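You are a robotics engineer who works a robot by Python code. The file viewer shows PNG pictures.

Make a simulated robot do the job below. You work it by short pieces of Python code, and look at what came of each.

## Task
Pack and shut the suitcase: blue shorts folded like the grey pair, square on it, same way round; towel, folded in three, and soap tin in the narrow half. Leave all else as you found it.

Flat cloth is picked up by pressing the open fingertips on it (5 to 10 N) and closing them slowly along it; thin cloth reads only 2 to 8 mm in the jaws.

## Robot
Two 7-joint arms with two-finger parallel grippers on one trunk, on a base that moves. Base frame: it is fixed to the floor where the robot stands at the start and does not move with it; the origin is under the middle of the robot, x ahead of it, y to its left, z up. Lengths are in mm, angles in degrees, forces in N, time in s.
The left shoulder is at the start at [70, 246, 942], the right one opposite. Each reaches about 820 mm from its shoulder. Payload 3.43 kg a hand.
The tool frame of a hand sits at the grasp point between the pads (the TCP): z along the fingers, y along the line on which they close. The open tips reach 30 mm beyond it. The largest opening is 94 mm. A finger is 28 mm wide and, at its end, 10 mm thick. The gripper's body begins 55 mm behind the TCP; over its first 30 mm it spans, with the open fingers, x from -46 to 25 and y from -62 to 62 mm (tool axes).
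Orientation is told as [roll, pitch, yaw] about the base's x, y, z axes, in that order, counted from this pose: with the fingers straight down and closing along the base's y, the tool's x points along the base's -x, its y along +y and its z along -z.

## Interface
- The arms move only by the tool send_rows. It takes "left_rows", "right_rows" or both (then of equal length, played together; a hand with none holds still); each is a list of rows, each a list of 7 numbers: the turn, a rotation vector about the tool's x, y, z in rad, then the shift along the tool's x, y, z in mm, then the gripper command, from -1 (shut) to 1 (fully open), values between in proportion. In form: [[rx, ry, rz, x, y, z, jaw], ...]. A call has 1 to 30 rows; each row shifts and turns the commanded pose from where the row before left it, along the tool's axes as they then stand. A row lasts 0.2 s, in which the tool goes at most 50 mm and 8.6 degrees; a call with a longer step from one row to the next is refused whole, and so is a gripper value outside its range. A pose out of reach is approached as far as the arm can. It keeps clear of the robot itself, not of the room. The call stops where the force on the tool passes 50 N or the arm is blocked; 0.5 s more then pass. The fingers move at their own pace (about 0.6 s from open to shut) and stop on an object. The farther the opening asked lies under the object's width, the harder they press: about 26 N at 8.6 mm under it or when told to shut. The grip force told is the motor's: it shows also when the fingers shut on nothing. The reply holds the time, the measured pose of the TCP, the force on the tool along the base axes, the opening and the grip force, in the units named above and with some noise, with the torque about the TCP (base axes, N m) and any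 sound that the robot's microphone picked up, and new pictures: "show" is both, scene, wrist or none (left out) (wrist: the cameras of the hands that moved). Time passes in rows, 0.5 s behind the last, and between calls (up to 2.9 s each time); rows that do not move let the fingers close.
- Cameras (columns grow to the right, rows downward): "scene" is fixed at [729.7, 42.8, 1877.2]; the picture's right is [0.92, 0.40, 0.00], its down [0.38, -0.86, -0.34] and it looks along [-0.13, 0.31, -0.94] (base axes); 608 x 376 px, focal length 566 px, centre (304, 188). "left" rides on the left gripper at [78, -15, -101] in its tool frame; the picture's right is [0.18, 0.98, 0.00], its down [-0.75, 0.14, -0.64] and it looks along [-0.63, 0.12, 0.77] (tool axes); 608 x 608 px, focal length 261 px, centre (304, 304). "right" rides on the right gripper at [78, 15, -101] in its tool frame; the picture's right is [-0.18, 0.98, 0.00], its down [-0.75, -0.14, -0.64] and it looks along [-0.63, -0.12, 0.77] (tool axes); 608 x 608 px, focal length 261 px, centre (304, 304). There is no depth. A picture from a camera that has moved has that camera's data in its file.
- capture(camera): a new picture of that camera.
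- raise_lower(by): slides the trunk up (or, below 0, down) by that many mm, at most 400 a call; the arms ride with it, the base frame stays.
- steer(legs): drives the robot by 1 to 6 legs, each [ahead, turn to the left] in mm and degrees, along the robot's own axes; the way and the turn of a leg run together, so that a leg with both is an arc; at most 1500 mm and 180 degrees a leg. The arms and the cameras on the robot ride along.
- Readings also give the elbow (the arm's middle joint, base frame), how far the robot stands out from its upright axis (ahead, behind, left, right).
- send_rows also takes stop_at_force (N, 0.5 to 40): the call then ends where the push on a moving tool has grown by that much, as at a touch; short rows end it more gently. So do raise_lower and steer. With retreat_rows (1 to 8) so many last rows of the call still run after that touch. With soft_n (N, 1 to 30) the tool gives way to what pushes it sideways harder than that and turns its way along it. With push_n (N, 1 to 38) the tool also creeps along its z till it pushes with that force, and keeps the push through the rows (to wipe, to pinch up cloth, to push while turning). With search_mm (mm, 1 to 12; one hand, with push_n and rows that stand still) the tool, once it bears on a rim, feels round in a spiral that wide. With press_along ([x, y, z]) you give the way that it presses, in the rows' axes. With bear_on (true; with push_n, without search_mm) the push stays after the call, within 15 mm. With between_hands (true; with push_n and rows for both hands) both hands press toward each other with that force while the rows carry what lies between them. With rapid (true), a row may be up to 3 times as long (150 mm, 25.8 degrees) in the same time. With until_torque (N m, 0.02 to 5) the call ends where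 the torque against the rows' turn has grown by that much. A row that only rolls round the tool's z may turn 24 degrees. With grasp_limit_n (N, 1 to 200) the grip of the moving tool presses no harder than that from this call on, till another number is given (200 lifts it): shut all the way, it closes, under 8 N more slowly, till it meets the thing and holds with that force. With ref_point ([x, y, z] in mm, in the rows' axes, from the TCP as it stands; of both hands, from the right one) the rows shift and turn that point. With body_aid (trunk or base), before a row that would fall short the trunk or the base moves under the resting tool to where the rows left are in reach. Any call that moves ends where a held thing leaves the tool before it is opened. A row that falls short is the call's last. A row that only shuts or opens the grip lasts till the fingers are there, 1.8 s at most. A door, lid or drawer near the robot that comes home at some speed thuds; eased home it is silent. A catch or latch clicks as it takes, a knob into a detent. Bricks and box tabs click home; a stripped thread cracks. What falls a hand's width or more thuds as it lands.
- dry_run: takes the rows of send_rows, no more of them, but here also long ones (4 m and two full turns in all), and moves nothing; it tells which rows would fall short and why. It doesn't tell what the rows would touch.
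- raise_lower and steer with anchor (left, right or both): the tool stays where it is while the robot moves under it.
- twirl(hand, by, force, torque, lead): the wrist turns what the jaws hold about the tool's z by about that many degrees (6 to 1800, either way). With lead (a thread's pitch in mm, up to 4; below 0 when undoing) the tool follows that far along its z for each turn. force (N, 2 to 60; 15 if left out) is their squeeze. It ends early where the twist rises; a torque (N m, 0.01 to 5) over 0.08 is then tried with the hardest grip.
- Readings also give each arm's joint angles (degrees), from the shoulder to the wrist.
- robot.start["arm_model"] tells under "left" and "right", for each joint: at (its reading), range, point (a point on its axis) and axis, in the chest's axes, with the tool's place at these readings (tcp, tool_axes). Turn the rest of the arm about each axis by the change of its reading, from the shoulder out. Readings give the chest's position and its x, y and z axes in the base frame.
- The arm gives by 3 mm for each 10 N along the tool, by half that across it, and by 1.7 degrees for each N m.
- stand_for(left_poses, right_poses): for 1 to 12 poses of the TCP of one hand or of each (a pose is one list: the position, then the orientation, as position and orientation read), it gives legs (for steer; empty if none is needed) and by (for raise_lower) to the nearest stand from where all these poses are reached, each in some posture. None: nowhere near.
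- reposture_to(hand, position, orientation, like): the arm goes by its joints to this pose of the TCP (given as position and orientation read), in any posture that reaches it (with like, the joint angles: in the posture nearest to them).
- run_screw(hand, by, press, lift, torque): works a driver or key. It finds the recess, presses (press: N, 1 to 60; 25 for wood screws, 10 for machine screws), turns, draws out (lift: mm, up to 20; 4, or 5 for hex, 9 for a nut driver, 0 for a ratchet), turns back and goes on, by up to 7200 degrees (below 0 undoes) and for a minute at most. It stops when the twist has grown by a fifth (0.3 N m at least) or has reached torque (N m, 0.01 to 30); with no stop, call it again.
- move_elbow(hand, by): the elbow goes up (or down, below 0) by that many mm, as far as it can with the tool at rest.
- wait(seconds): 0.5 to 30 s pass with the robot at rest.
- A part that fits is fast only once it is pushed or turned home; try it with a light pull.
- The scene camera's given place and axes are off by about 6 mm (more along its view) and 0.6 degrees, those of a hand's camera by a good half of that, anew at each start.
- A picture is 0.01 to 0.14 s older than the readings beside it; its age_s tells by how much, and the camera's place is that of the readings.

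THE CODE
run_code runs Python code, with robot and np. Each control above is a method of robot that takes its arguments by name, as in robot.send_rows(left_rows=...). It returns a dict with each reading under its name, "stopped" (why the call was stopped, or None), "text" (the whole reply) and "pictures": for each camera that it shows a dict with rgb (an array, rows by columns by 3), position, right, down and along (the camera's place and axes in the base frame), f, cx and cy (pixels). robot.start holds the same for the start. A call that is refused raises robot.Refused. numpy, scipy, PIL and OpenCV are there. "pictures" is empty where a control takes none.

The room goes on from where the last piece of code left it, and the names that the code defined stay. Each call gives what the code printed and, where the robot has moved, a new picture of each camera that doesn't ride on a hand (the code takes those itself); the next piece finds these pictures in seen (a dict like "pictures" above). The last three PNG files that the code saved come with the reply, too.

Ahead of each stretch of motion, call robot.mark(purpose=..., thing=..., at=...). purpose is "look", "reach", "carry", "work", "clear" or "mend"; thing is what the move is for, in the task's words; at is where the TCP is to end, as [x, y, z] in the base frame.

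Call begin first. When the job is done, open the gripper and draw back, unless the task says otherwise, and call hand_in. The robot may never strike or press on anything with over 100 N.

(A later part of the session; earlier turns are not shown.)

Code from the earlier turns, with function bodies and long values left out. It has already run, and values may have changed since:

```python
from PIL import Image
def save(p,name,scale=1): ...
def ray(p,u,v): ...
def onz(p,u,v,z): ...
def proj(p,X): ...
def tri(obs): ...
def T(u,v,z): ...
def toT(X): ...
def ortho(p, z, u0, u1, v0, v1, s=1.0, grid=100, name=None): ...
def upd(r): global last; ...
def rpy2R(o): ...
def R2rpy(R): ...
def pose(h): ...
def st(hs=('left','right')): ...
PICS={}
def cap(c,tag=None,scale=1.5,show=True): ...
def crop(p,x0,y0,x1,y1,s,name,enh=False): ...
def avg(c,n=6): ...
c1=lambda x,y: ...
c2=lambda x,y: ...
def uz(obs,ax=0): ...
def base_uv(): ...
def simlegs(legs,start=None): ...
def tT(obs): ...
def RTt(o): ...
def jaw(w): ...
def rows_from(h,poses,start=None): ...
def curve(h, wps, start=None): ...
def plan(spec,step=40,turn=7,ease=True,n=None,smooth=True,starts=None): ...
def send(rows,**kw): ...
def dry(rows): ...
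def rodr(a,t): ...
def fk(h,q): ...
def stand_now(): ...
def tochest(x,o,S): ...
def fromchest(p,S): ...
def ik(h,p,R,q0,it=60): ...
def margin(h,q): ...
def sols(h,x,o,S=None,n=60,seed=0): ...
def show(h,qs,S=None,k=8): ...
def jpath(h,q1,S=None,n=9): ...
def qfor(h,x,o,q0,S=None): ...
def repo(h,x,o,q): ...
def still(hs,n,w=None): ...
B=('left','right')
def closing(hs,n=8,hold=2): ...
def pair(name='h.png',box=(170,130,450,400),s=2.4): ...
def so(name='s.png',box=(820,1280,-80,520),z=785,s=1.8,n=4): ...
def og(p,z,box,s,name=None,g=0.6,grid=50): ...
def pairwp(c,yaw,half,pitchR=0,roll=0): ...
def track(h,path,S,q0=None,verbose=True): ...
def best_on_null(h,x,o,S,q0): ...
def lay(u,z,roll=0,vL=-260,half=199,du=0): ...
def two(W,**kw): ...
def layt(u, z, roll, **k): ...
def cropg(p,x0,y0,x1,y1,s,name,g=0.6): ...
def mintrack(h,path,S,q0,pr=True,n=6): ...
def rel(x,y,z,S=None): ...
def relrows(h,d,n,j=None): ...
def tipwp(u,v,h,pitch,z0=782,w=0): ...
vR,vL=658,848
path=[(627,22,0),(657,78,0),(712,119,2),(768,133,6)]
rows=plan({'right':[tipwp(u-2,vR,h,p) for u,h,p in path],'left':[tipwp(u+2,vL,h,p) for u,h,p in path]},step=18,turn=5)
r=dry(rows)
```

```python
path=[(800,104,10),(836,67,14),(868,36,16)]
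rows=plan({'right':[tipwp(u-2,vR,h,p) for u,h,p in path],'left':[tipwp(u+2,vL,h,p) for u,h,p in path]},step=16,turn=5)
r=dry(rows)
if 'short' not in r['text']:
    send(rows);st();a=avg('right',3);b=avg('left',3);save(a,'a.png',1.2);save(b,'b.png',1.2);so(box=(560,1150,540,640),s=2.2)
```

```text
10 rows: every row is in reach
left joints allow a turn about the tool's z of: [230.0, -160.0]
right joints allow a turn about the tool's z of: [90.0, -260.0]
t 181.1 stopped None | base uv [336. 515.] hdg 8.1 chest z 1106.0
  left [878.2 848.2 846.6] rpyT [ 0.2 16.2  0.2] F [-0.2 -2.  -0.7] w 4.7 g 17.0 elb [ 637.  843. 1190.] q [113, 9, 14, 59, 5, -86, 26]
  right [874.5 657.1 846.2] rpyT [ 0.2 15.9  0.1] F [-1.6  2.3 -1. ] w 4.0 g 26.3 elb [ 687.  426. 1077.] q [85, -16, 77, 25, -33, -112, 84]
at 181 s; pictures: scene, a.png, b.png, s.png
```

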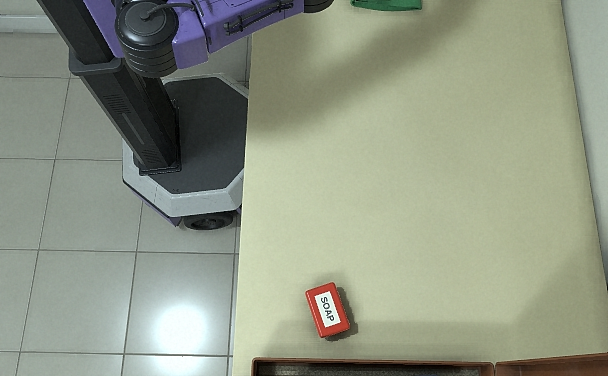

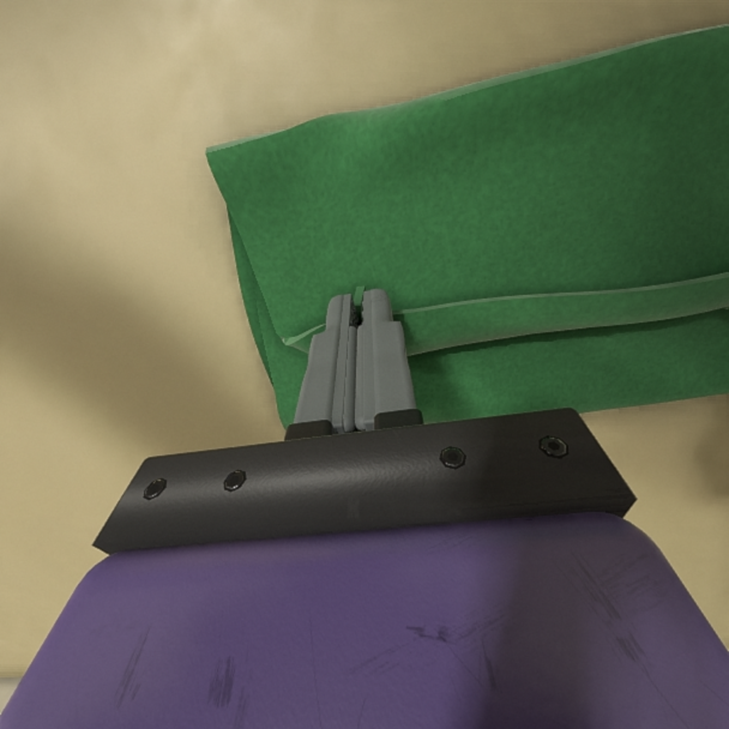

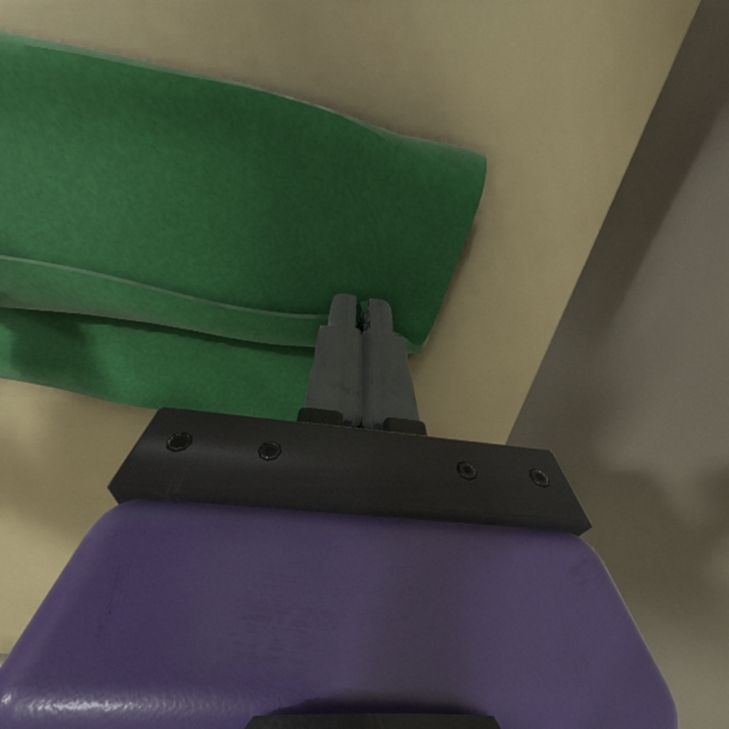

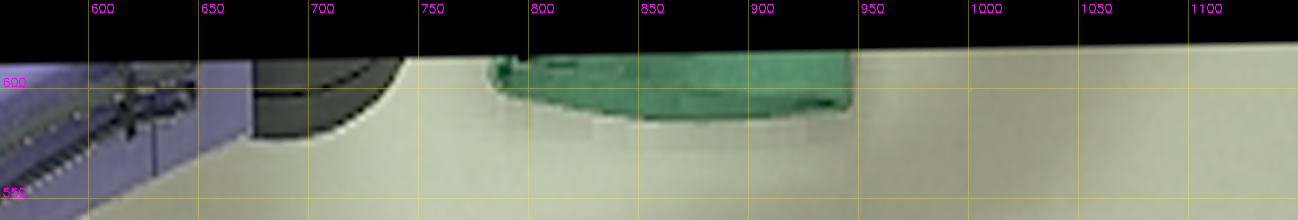

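```python
rows=plan({'right':[tipwp(877,vR,25,10)],'left':[tipwp(882,vL,25,10)]},step=8,turn=4);send(rows)
rows=plan({'right':[tipwp(879,vR-7,26,10,w=46)],'left':[tipwp(884,vL+7,26,10,w=46)]},n=3,ease=False);send(rows)
robot.mark(purpose='clear',thing='towel',at=T(870,650,885).tolist())
rows=plan({'right':[tipwp(885,vR-7,48,5,w=56),tipwp(872,vR-7,85,0,w=70)],'left':[tipwp(890,vL+7,48,5,w=56),tipwp(874,vL+5,85,0,w=70)]},step=22);r=dry(rows);send(rows);st()
a=avg('right',3);b=avg('left',3);save(a,'a.png',1.2);save(b,'b.png',1.2)
bx=(750,1000,560,930)
Image.fromarray(np.hstack([og(b,793,bx,2.4,grid=20,g=.7),og(a,793,bx,2.4,grid=20,g=.7)])).save('o1.png')
```

```text
left joints allow a turn about the tool's z of: [220.0, -170.0]
right joints allow a turn about the tool's z of: [90.0, -260.0]
left joints allow a turn about the tool's z of: [220.0, -170.0]
right joints allow a turn about the tool's z of: [90.0, -260.0]
4 rows: every row is in reach
left joints allow a turn about the tool's z of: [230.0, -180.0]
right joints allow a turn about the tool's z of: [100.0, -280.0]
t 185.0 stopped None | base uv [336. 515.] hdg 8.1 chest z 1106.1
  left [873.9 852.8 896.5] rpyT [-0.2  0.1  0.3] F [ 0.7  0.  -0.3] w 69.8 g 0.0 elb [ 591.  864. 1268.] q [130, 14, 12, 81, -6, -62, 21]
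  right [872.4 651.2 896.5] rpyT [-0.1 -0.  -0.1] F [ 0.3 -0.3 -1. ] w 70.1 g 0.1 elb [ 715.  359. 1137.] q [98, -2, 74, 59, -46, -96, 96]
at 185 s; pictures: scene, a.png, b.png, o1.png
```

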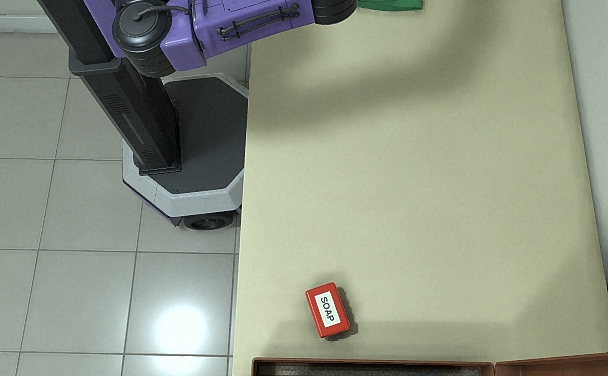

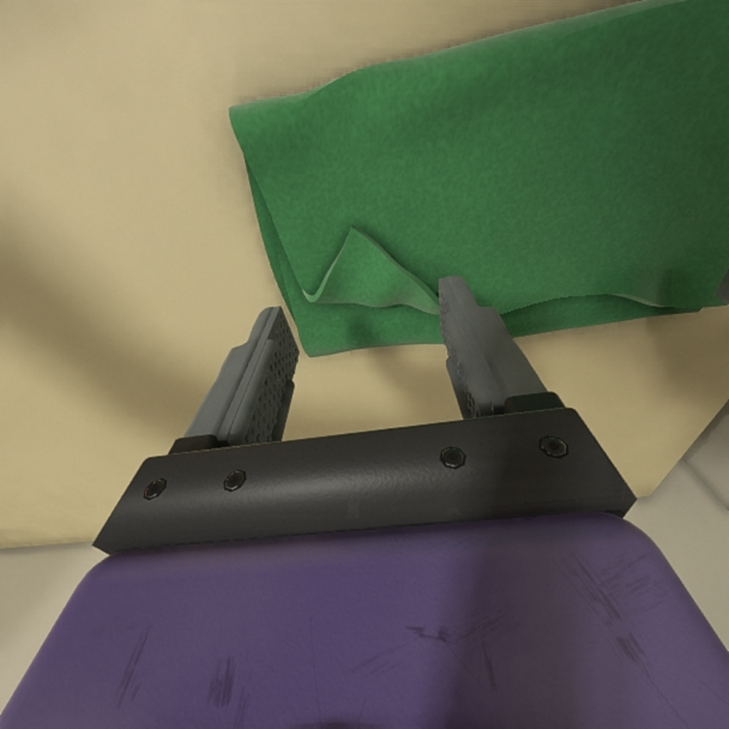

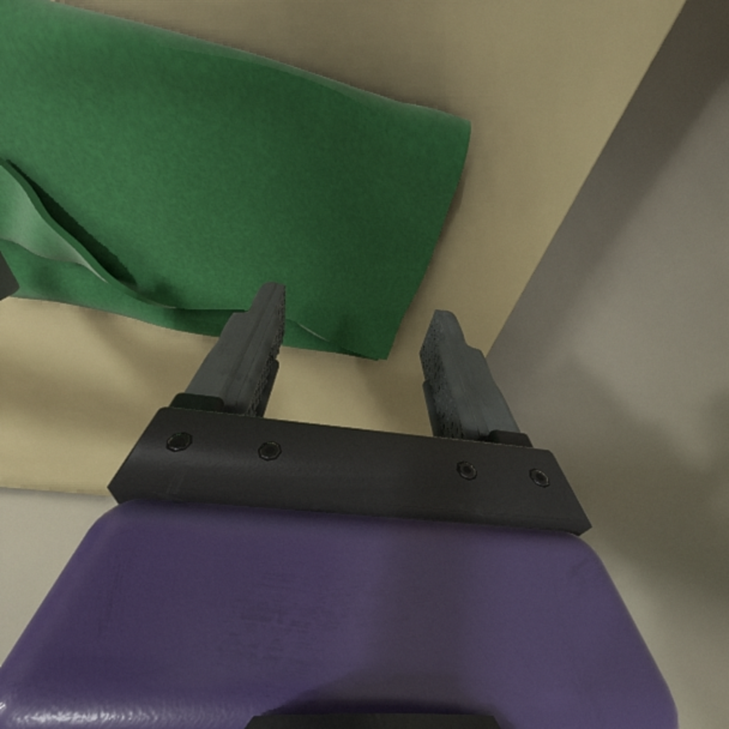

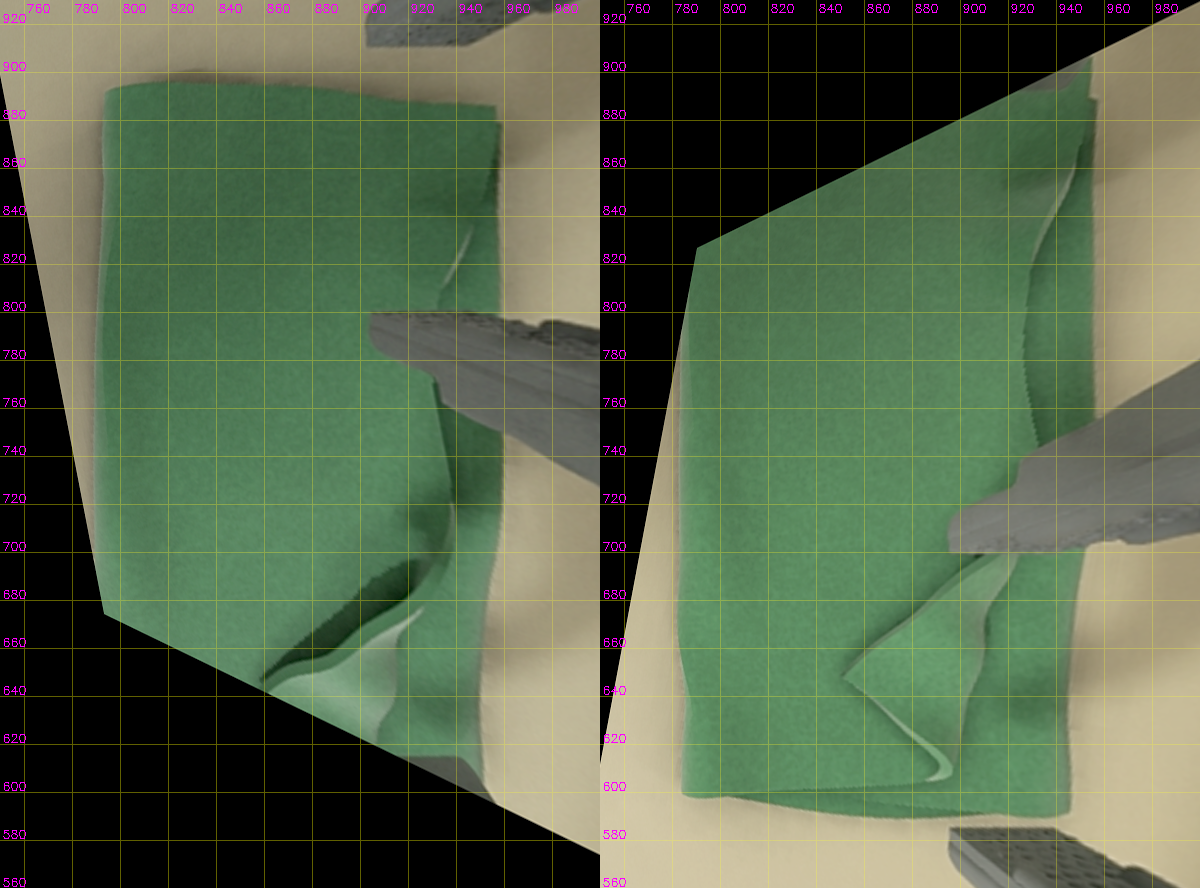

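```python
robot.mark(purpose='mend',thing='towel, stroke the dog-ear out',at=T(925,626,825).tolist())
rows=plan({'right':[((843,652,855),(0,8,-17),30),((843,652,826.3),(0,8,-17),30)]},step=22);r=dry(rows);send(rows)
a=cap('right',show=False);cropg(a,150,130,480,380,3,'c1.png',.8)
rows=plan({'right':[((885,639,825.8),(0,3,-17),30),((918,629,826),(0,-3,-17),30)]},step=9);r=dry(rows);send(rows);st(['right'])
a=cap('right',show=False);cropg(a,150,130,480,380,3,'c2.png',.8);cap('left','b',1.2);
```

```text
5 rows: every row is in reach
right joints allow a turn about the tool's z of: [90.0, -290.0]
10 rows: every row is in reach
right joints allow a turn about the tool's z of: [90.0, -280.0]
t 189.1 stopped None | base uv [336. 515.] hdg 8.1 chest z 1105.5
  right [917.8 628.6 825.8] rpyT [  0.1  -2.9 -16.9] F [ 0.7 -0.2 -0.2] w 29.8 g 0.1 elb [ 713.  371. 1099.] q [91, -5, 67, 48, -51, -87, 101]
at 189 s; pictures: scene, c1.png, c2.png, b.png
```

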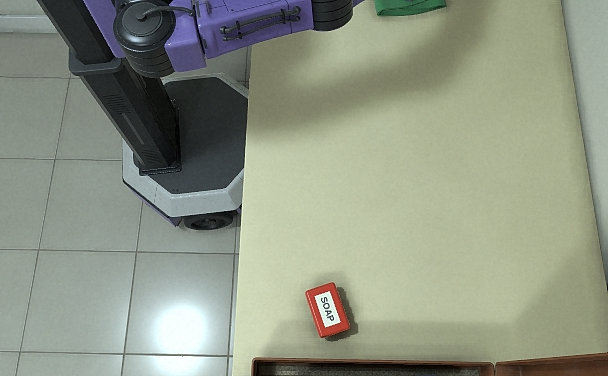

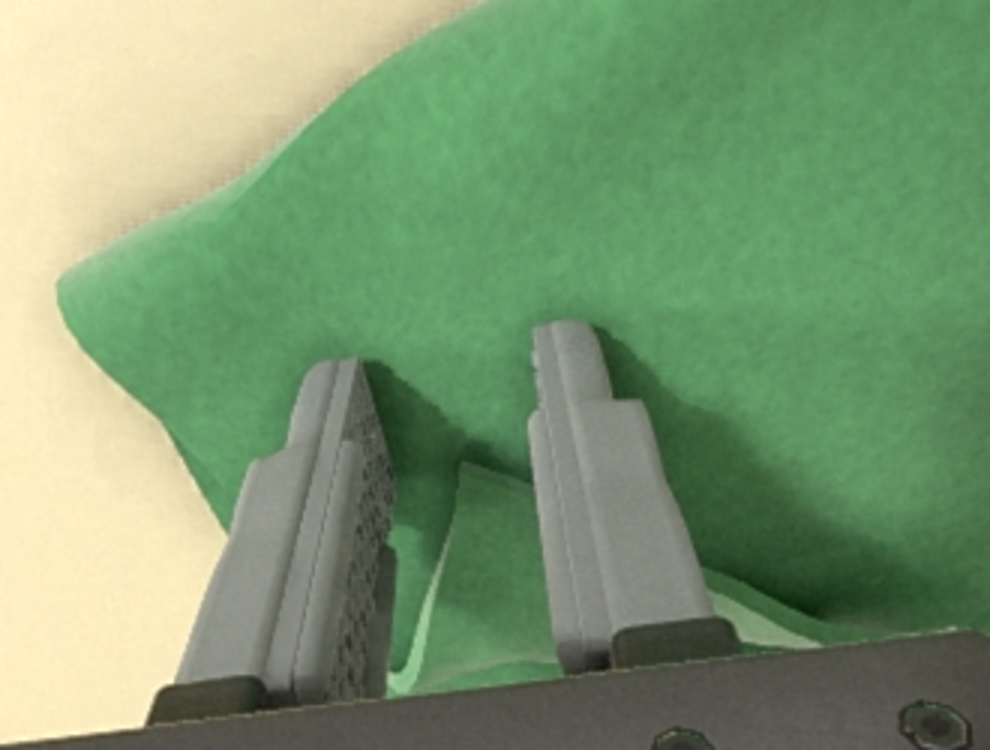

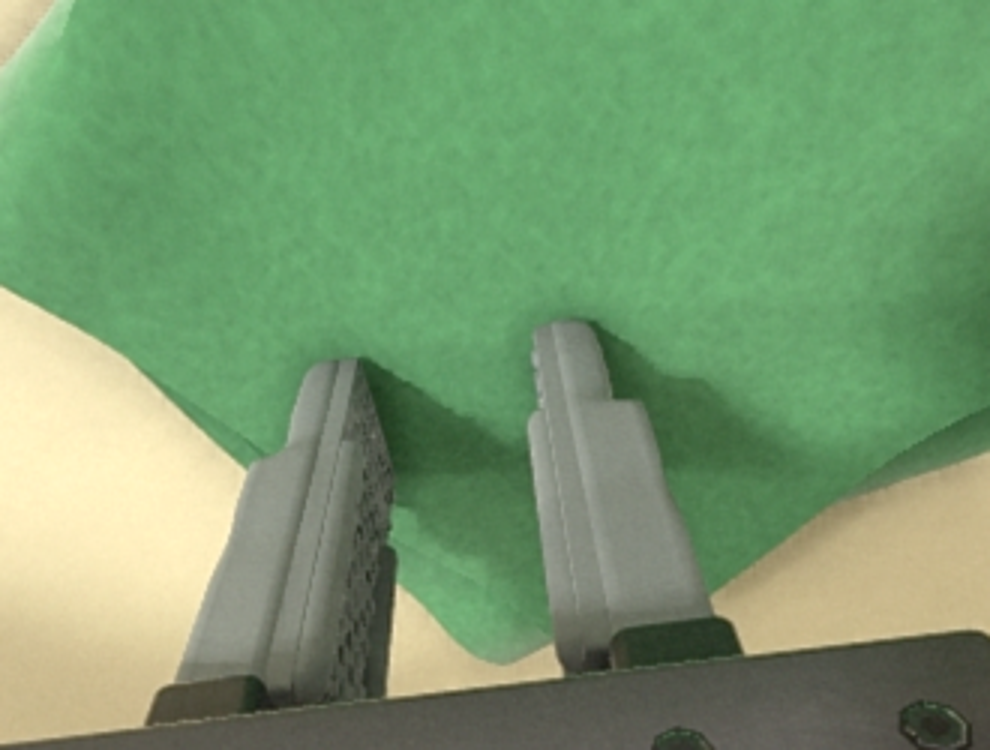

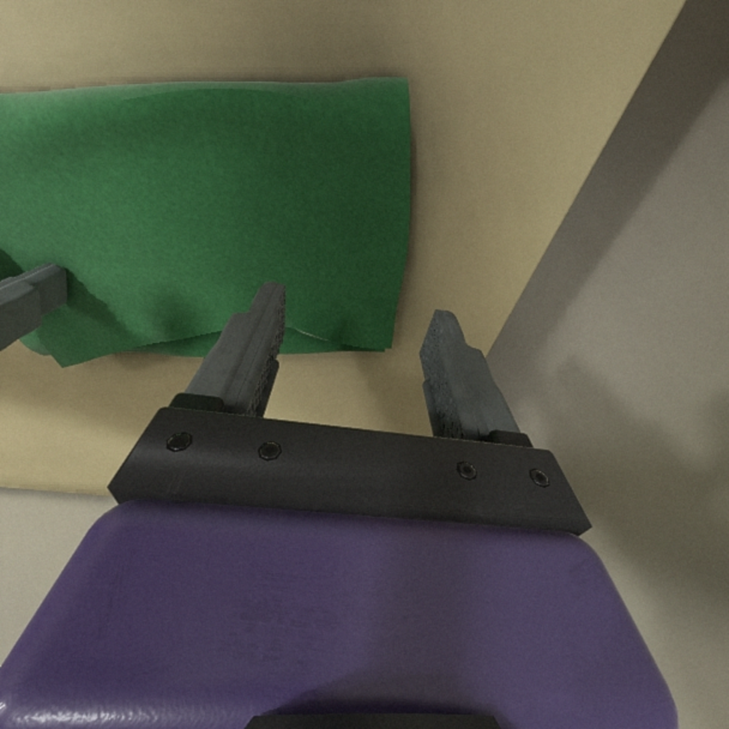

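```python
robot.mark(purpose='reach',thing='folded towel, both ends',at=T(905,650,820).tolist())
rows=plan({'right':[((916,630,850),None,40),((895,648,898),(0,-4,8),62)]},step=25);r=dry(rows);send(rows);st()
a=avg('right',4);b=avg('left',4);so(box=(700,1150,540,640),s=2.2)
bx=(750,1050,560,930)
Image.fromarray(np.hstack([og(b,793,bx,2.3,grid=20,g=.7),og(a,793,bx,2.3,grid=20,g=.7)])).save('o1.png');save(a,'a.png',1.2)
```

```text
6 rows: every row is in reach
right joints allow a turn about the tool's z of: [110.0, -270.0]
t 191.1 stopped None | base uv [336. 515.] hdg 8.1 chest z 1106.1
  left [873.8 852.7 896.5] rpyT [-0.2  0.1  0.3] F [ 0.4  0.4 -0.4] w 69.8 g 0.0 elb [ 591.  864. 1267.] q [130, 14, 12, 81, -6, -62, 21]
  right [895.4 648.2 898.4] rpyT [-0.  -4.2  8. ] F [ 0.6  0.1 -0.6] w 62.0 g 0.0 elb [ 715.  359. 1137.] q [98, -2, 73, 58, -50, -93, 85]
at 191 s; pictures: scene, s.png, o1.png, a.png
```

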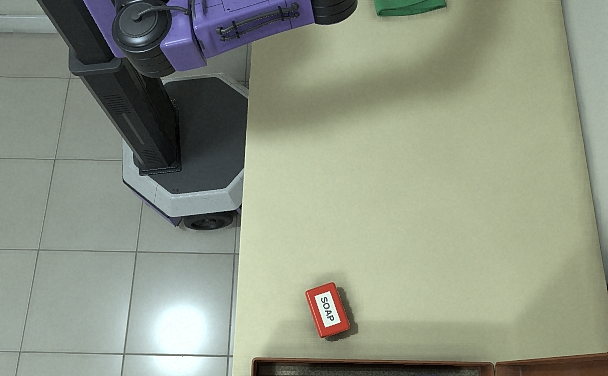

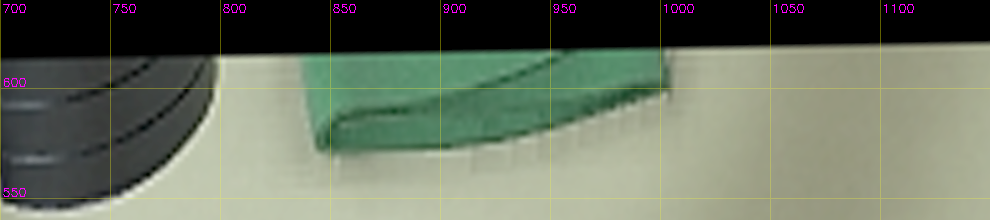

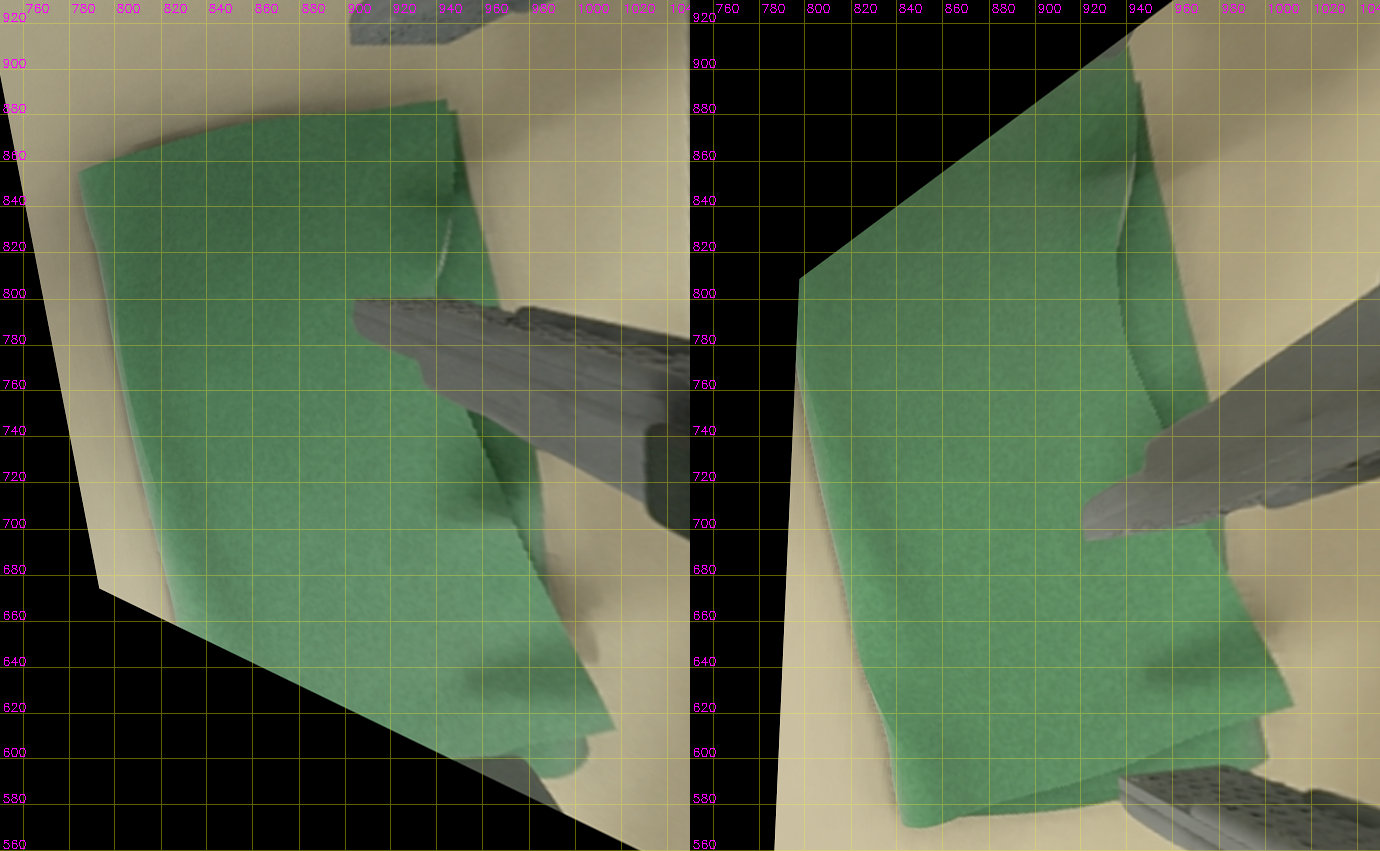

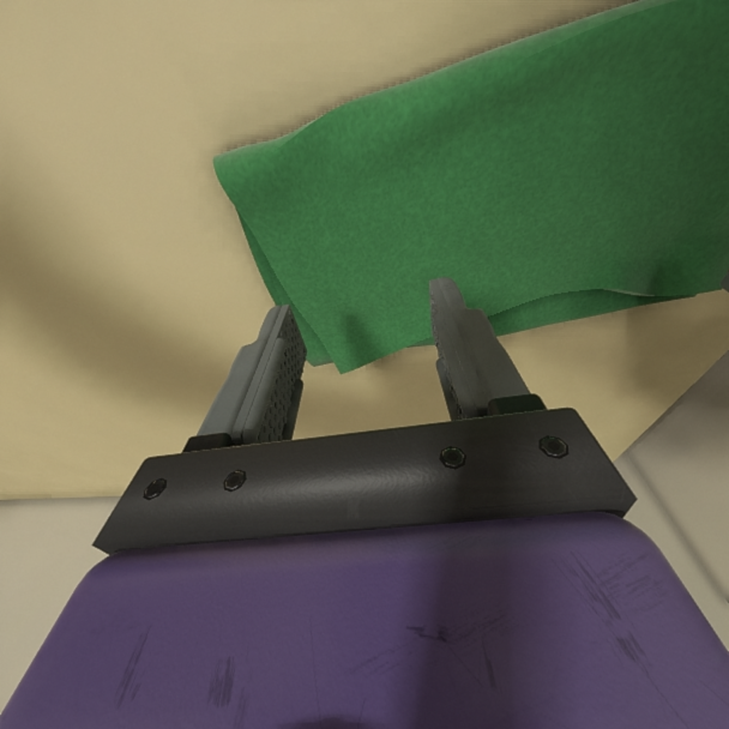

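```python
ya=11.8
rows=plan({'right':[((909,641,860),(0,-3,ya),60),((909,640,826),(0,-3,ya),60)],'left':[((871,836,860),(0,0,ya),60),((871,833,826),(0,0,ya),60)]},step=28)
r=dry(rows)
if 'short' not in r['text']:
    send(rows);send(still(B,5),push_n=9);st()
    robot.mark(purpose='work',thing='folded towel, pinch both ends',at=T(905,660,820).tolist())
    rows=closing(B,8,1)
    for h,sg in (('left',-1),('right',1)):
        for r in rows[h+'_rows'][:8]: r[4]=sg*19/8
    send(rows,push_n=9);st();cap('right','a',1.2);cap('left','b',1.2);so(box=(700,1150,540,640),s=2.2)
```

```text
4 rows: every row is in reach
left joints allow a turn about the tool's z of: [240.0, -170.0]
right joints allow a turn about the tool's z of: [120.0, -250.0]
left joints allow a turn about the tool's z of: [240.0, -170.0]
right joints allow a turn about the tool's z of: [120.0, -250.0]
t 194.4 stopped None | base uv [336. 515.] hdg 8.1 chest z 1104.7
  left [871.  832.7 820.2] rpyT [ 0.1 -0.5 11.7] F [0.4 0.8 7. ] w 60.5 g 0.0 elb [ 619.  842. 1232.] q [122, 8, 10, 80, -6, -50, 29]
  right [908.6 639.9 820.7] rpyT [-0.  -3.1 11.8] F [1.  0.4 7.4] w 60.5 g 0.1 elb [ 713.  372. 1090.] q [89, -4, 71, 49, -55, -87, 74]
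left joints allow a turn about the tool's z of: [240.0, -170.0]
right joints allow a turn about the tool's z of: [110.0, -250.0]
t 196.7 stopped None | base uv [336. 515.] hdg 8.1 chest z 1104.6
  left [874.1 815.1 821.2] rpyT [ 0.4 -0.3 11.5] F [-1.4  3.5  9.6] w 11.8 g 25.7 elb [ 623.  830. 1231.] q [122, 6, 11, 80, -5, -51, 31]
  right [905.3 656.7 820.3] rpyT [-0.1 -3.1 11.8] F [ 1.5 -3.8  8.7] w 7.8 g 19.0 elb [ 705.  391. 1086.] q [88, -9, 70, 44, -54, -88, 74]
at 197 s; pictures: scene, a.png, b.png, s.png
```

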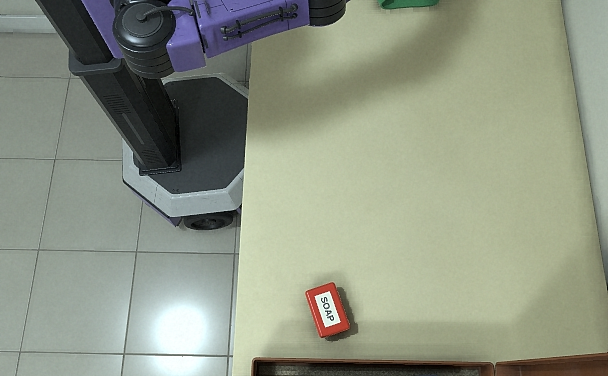

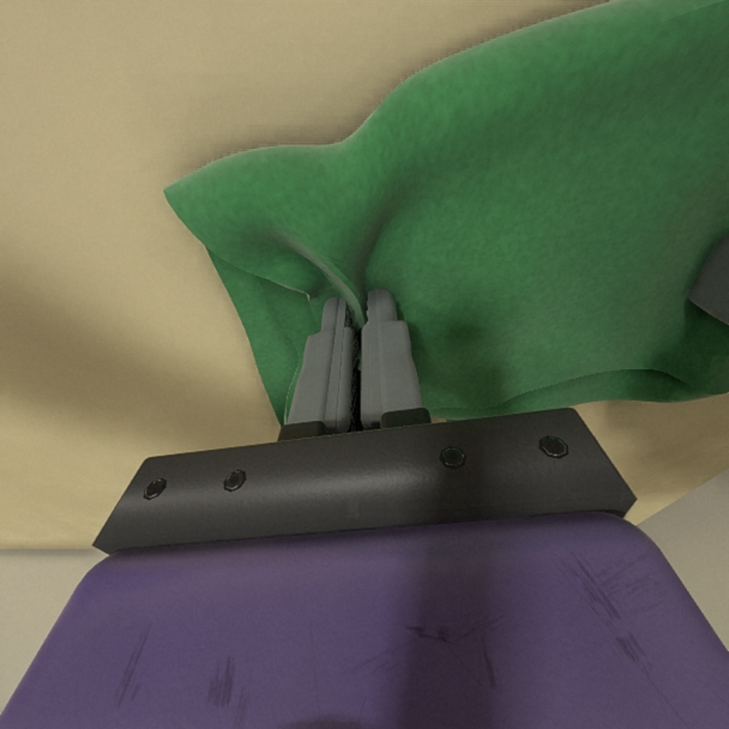

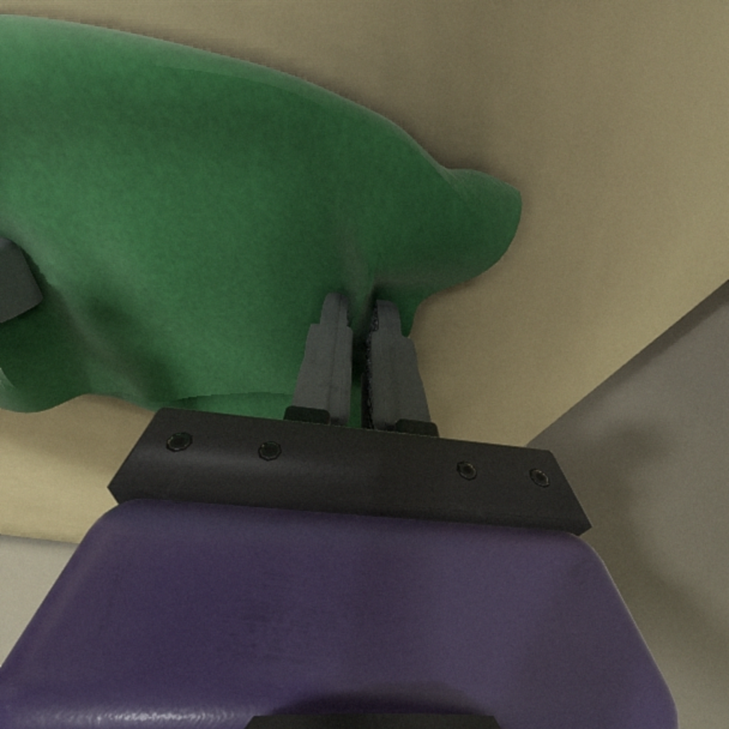

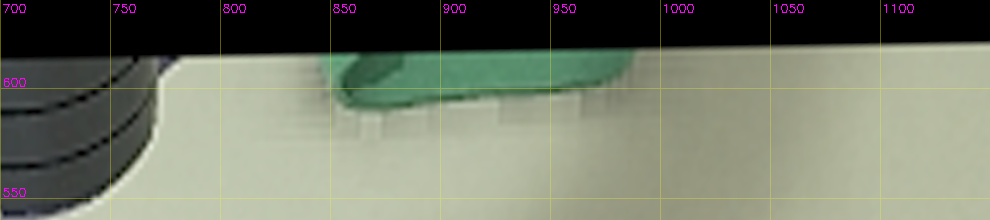

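```python
robot.mark(purpose='carry',thing='folded towel into the narrow half',at=T(770,-670,830).tolist())
send({h+'_rows':relrows(h,(0,0,15),2)+relrows(h,(0,0,48),3) for h in B});st();cap('right','a',1.2);cap('left','b',1.2);so(box=(700,1150,540,640),s=2.2);
```

```text
left joints allow a turn about the tool's z of: [240.0, -160.0]
right joints allow a turn about the tool's z of: [110.0, -250.0]
t 198.4 stopped None | base uv [336. 515.] hdg 8.1 chest z 1104.5
  left [875.3 815.1 878.9] rpyT [-0.1  0.1 11.6] F [ 0.   0.1 -1.1] w 9.3 g 19.4 elb [ 602.  833. 1265.] q [129, 7, 11, 82, -2, -58, 32]
  right [905.7 659.2 877.9] rpyT [ 0.1 -2.9 11.9] F [ 0.3 -0.1 -0.8] w 7.1 g 16.8 elb [ 708.  383. 1121.] q [95, -7, 71, 48, -48, -92, 77]
at 198 s; pictures: scene, a.png, b.png, s.png
```

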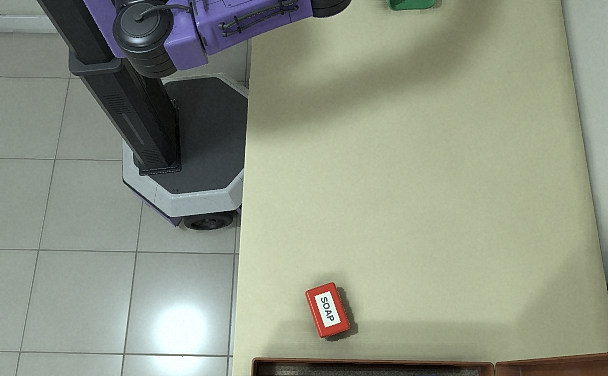

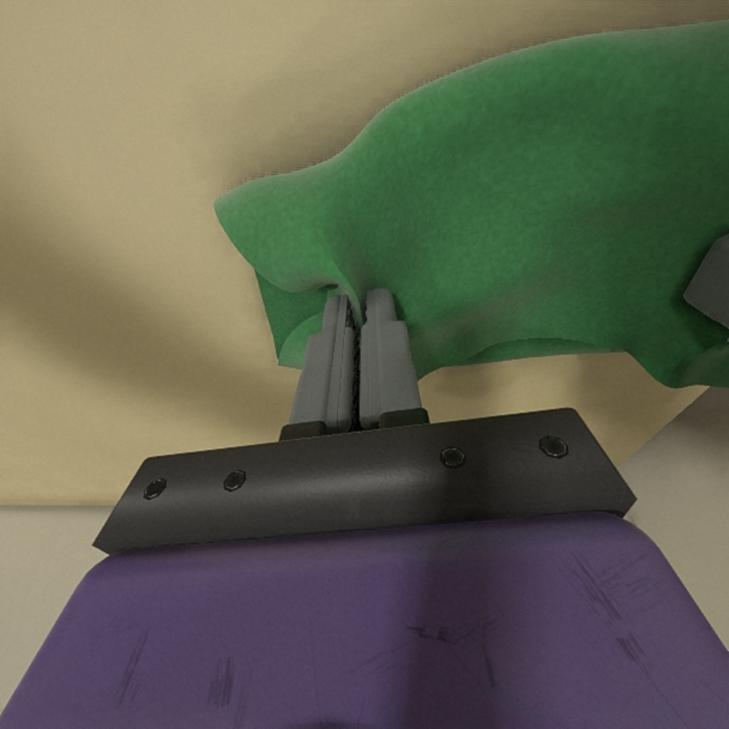

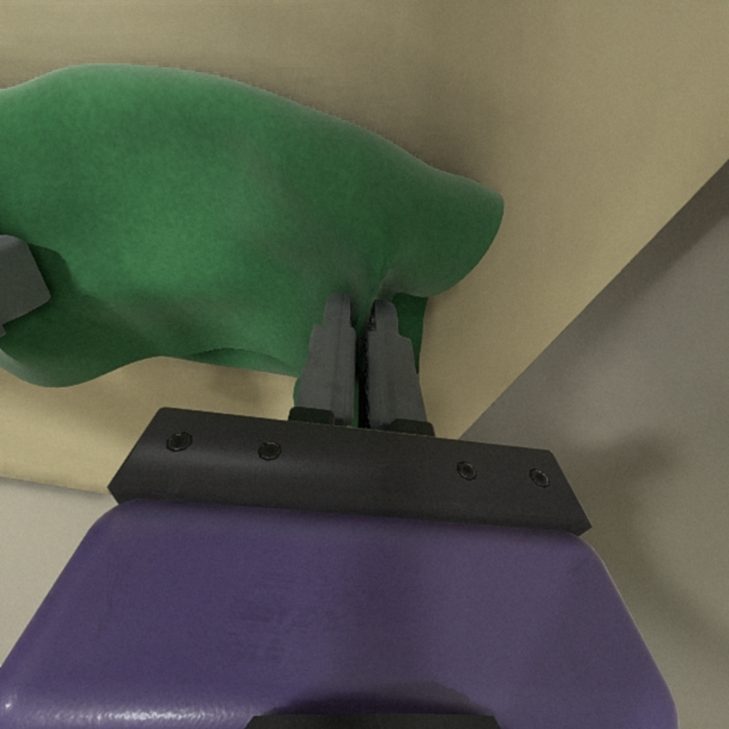

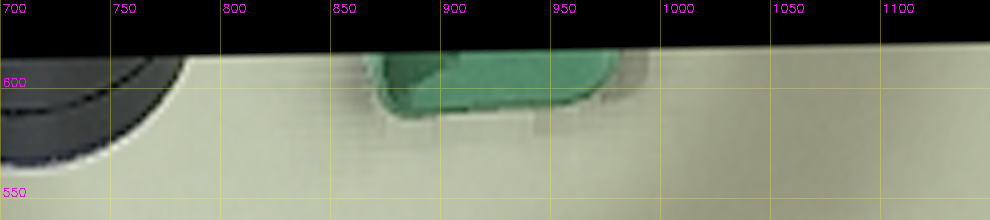

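```python
upd(robot.raise_lower(by=122));st()
def pw(c,yaw,half=79.5,pitchR=0,pitchL=0,w=0):
    a=np.radians(yaw);d=np.array([-np.sin(a),np.cos(a),0])*half
    return (tuple(np.array(c)+d),(0,pitchL,yaw),w),(tuple(np.array(c)-d),(0,pitchR,yaw),w)
c=rel(480,60,1075);print(np.round(c))
W=[pw((865,705,1045),-3,pitchR=-2),pw((830,670,1068),-20,pitchR=-1),pw(c,-37)]
rows=two(W,step=22,turn=5);r=dry(rows)
if 'short' not in r['text']:
    send(rows);st();cap('right','a',1.2);cap('left','b',1.2)
```

```text
t 200.4 stopped None | base uv [336. 515.] hdg 8.1 chest z 1228.4
  left [ 875.2  815.2 1000.2] rpyT [-0.1  0.1 11.6] F [ 0.1 -0.1 -1. ] w 9.3 g 19.8 elb [ 603.  833. 1387.] q [129, 7, 12, 82, -2, -58, 32]
  right [905.9 659.2 998.9] rpyT [ 0.  -2.9 11.9] F [ 0.2  0.  -0.4] w 7.1 g 17.8 elb [ 709.  383. 1240.] q [94, -7, 73, 48, -49, -93, 77]
[ 800.  643. 1075.]
12 rows: every row is in reach
left joints allow a turn about the tool's z of: [250.0, -120.0]
right joints allow a turn about the tool's z of: [70.0, -360.0]
t 203.4 stopped None | base uv [336. 515.] hdg 8.1 chest z 1227.5
  left [ 847.5  706.  1074.7] rpyT [  0.4  -0.2 -36.9] F [-0.   0.2 -0.6] w 9.3 g 19.5 elb [ 575.  819. 1427.] q [138, 7, 28, 90, -10, -66, 7]
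  right [ 752.3  579.  1075.7] rpyT [ -0.1   0.  -37.1] F [ 0.1 -0.  -0.8] w 6.5 g 16.3 elb [ 690.  266. 1368.] q [122, 15, 65, 103, -38, -83, 144]
at 204 s; pictures: scene, a.png, b.png
```

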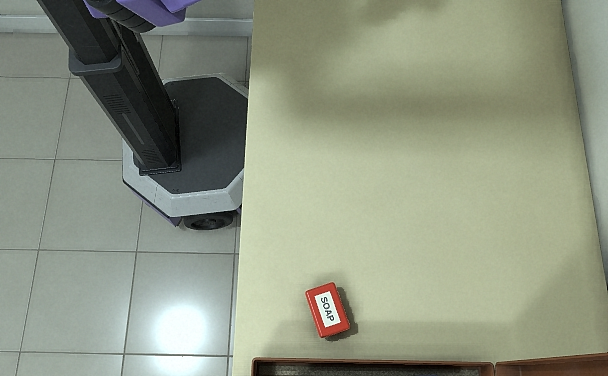

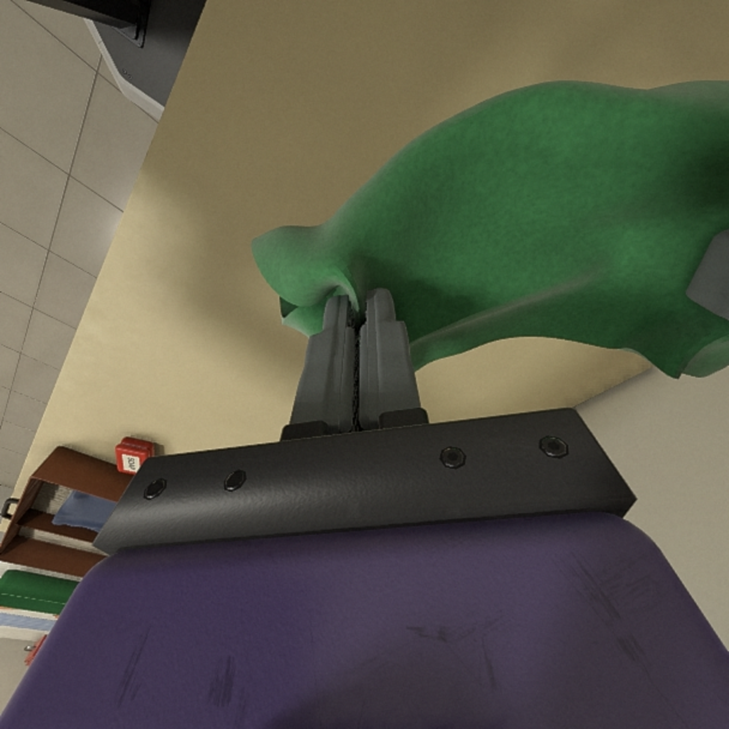

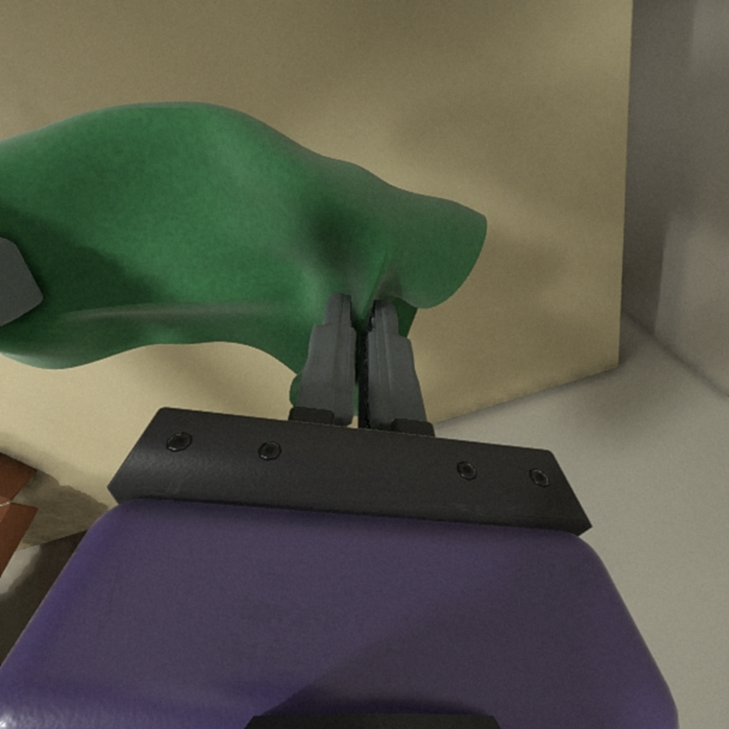

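```python
r=upd(robot.steer(legs=[[70,-98.1]]));st()
q=avg('scene',4);PICS['s9']=q;save(q,'s.png',2.2)
```

```text
t 208.4 stopped None | base uv [380. 474.] hdg -91.3 chest z 1227.5
  left [ 484.1  -64.9 1075.3] rpyT [ 3.000e-01 -1.000e-01 -1.363e+02] F [-0.3  0.5 -0.5] w 9.0 g 18.7 elb [ 640.  186. 1427.] q [138, 7, 28, 90, -10, -66, 7]
  right [ 374.8   50.1 1075.7] rpyT [  -0.2    0.  -136.4] F [-0.4 -0.2 -0.5] w 6.2 g 15.0 elb [  75.  161. 1369.] q [122, 15, 65, 103, -38, -83, 144]
at 208 s; pictures: scene, s.png
```

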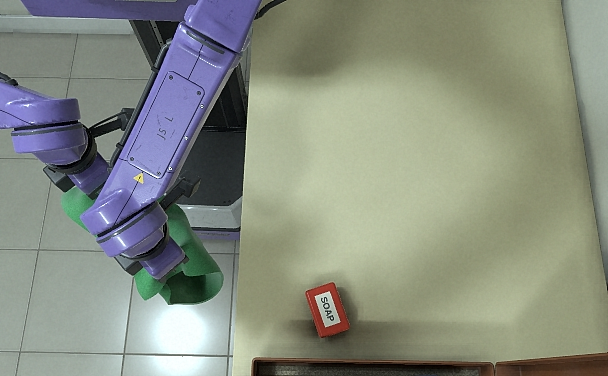

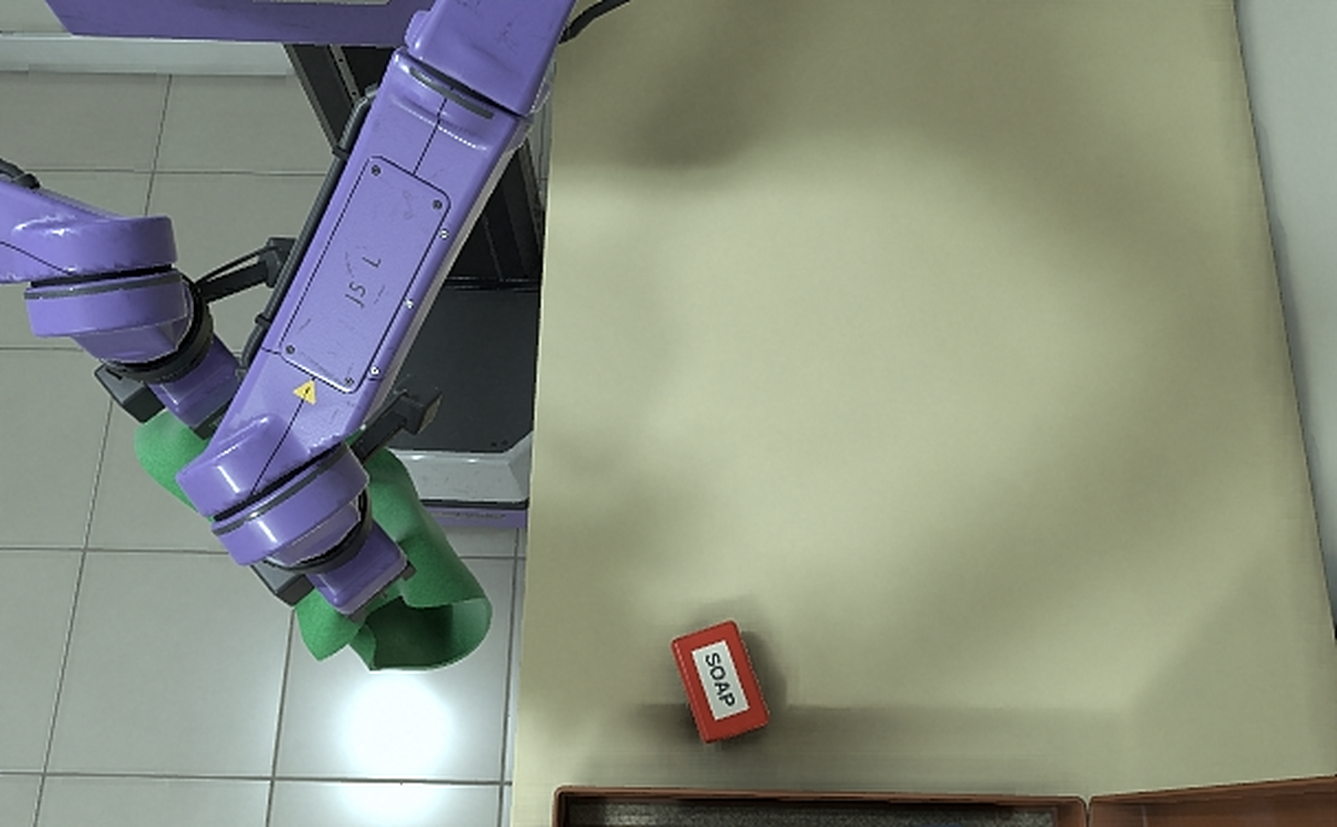

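```python
legs=[[100,2],[655,0],[55,44.3]];print(simlegs(legs))
r=upd(robot.steer(legs=legs));st()
a=avg('right',3);b=avg('left',3);PICS['r10']=a;PICS['l10']=b;save(a,'a.png',1.3);save(b,'b.png',1.3)
bx=(570,1060,-830,-350)
Image.fromarray(np.hstack([og(b,790,bx,1.4,grid=50,g=.7),og(a,790,bx,1.4,grid=50,g=.7)])).save('o1.png')
```

```text
(array([ 408., -330.]), np.float64(-45.0))
t 215.3 stopped None | base uv [ 407. -330.] hdg -45.4 chest z 1227.5
  left [ 865.9 -626.3 1074.8] rpyT [  0.4  -0.1 -90.3] F [-0.2 -0.  -0.7] w 9.0 g 18.8 elb [ 793. -341. 1427.] q [139, 7, 27, 90, -10, -66, 7]
  right [ 707.6 -625.3 1075.6] rpyT [ -0.2   0.1 -90.2] F [ 0.1 -0.2 -1. ] w 5.9 g 14.9 elb [ 419. -763. 1369.] q [122, 15, 64, 103, -38, -82, 144]
at 216 s; pictures: scene, a.png, b.png, o1.png
```

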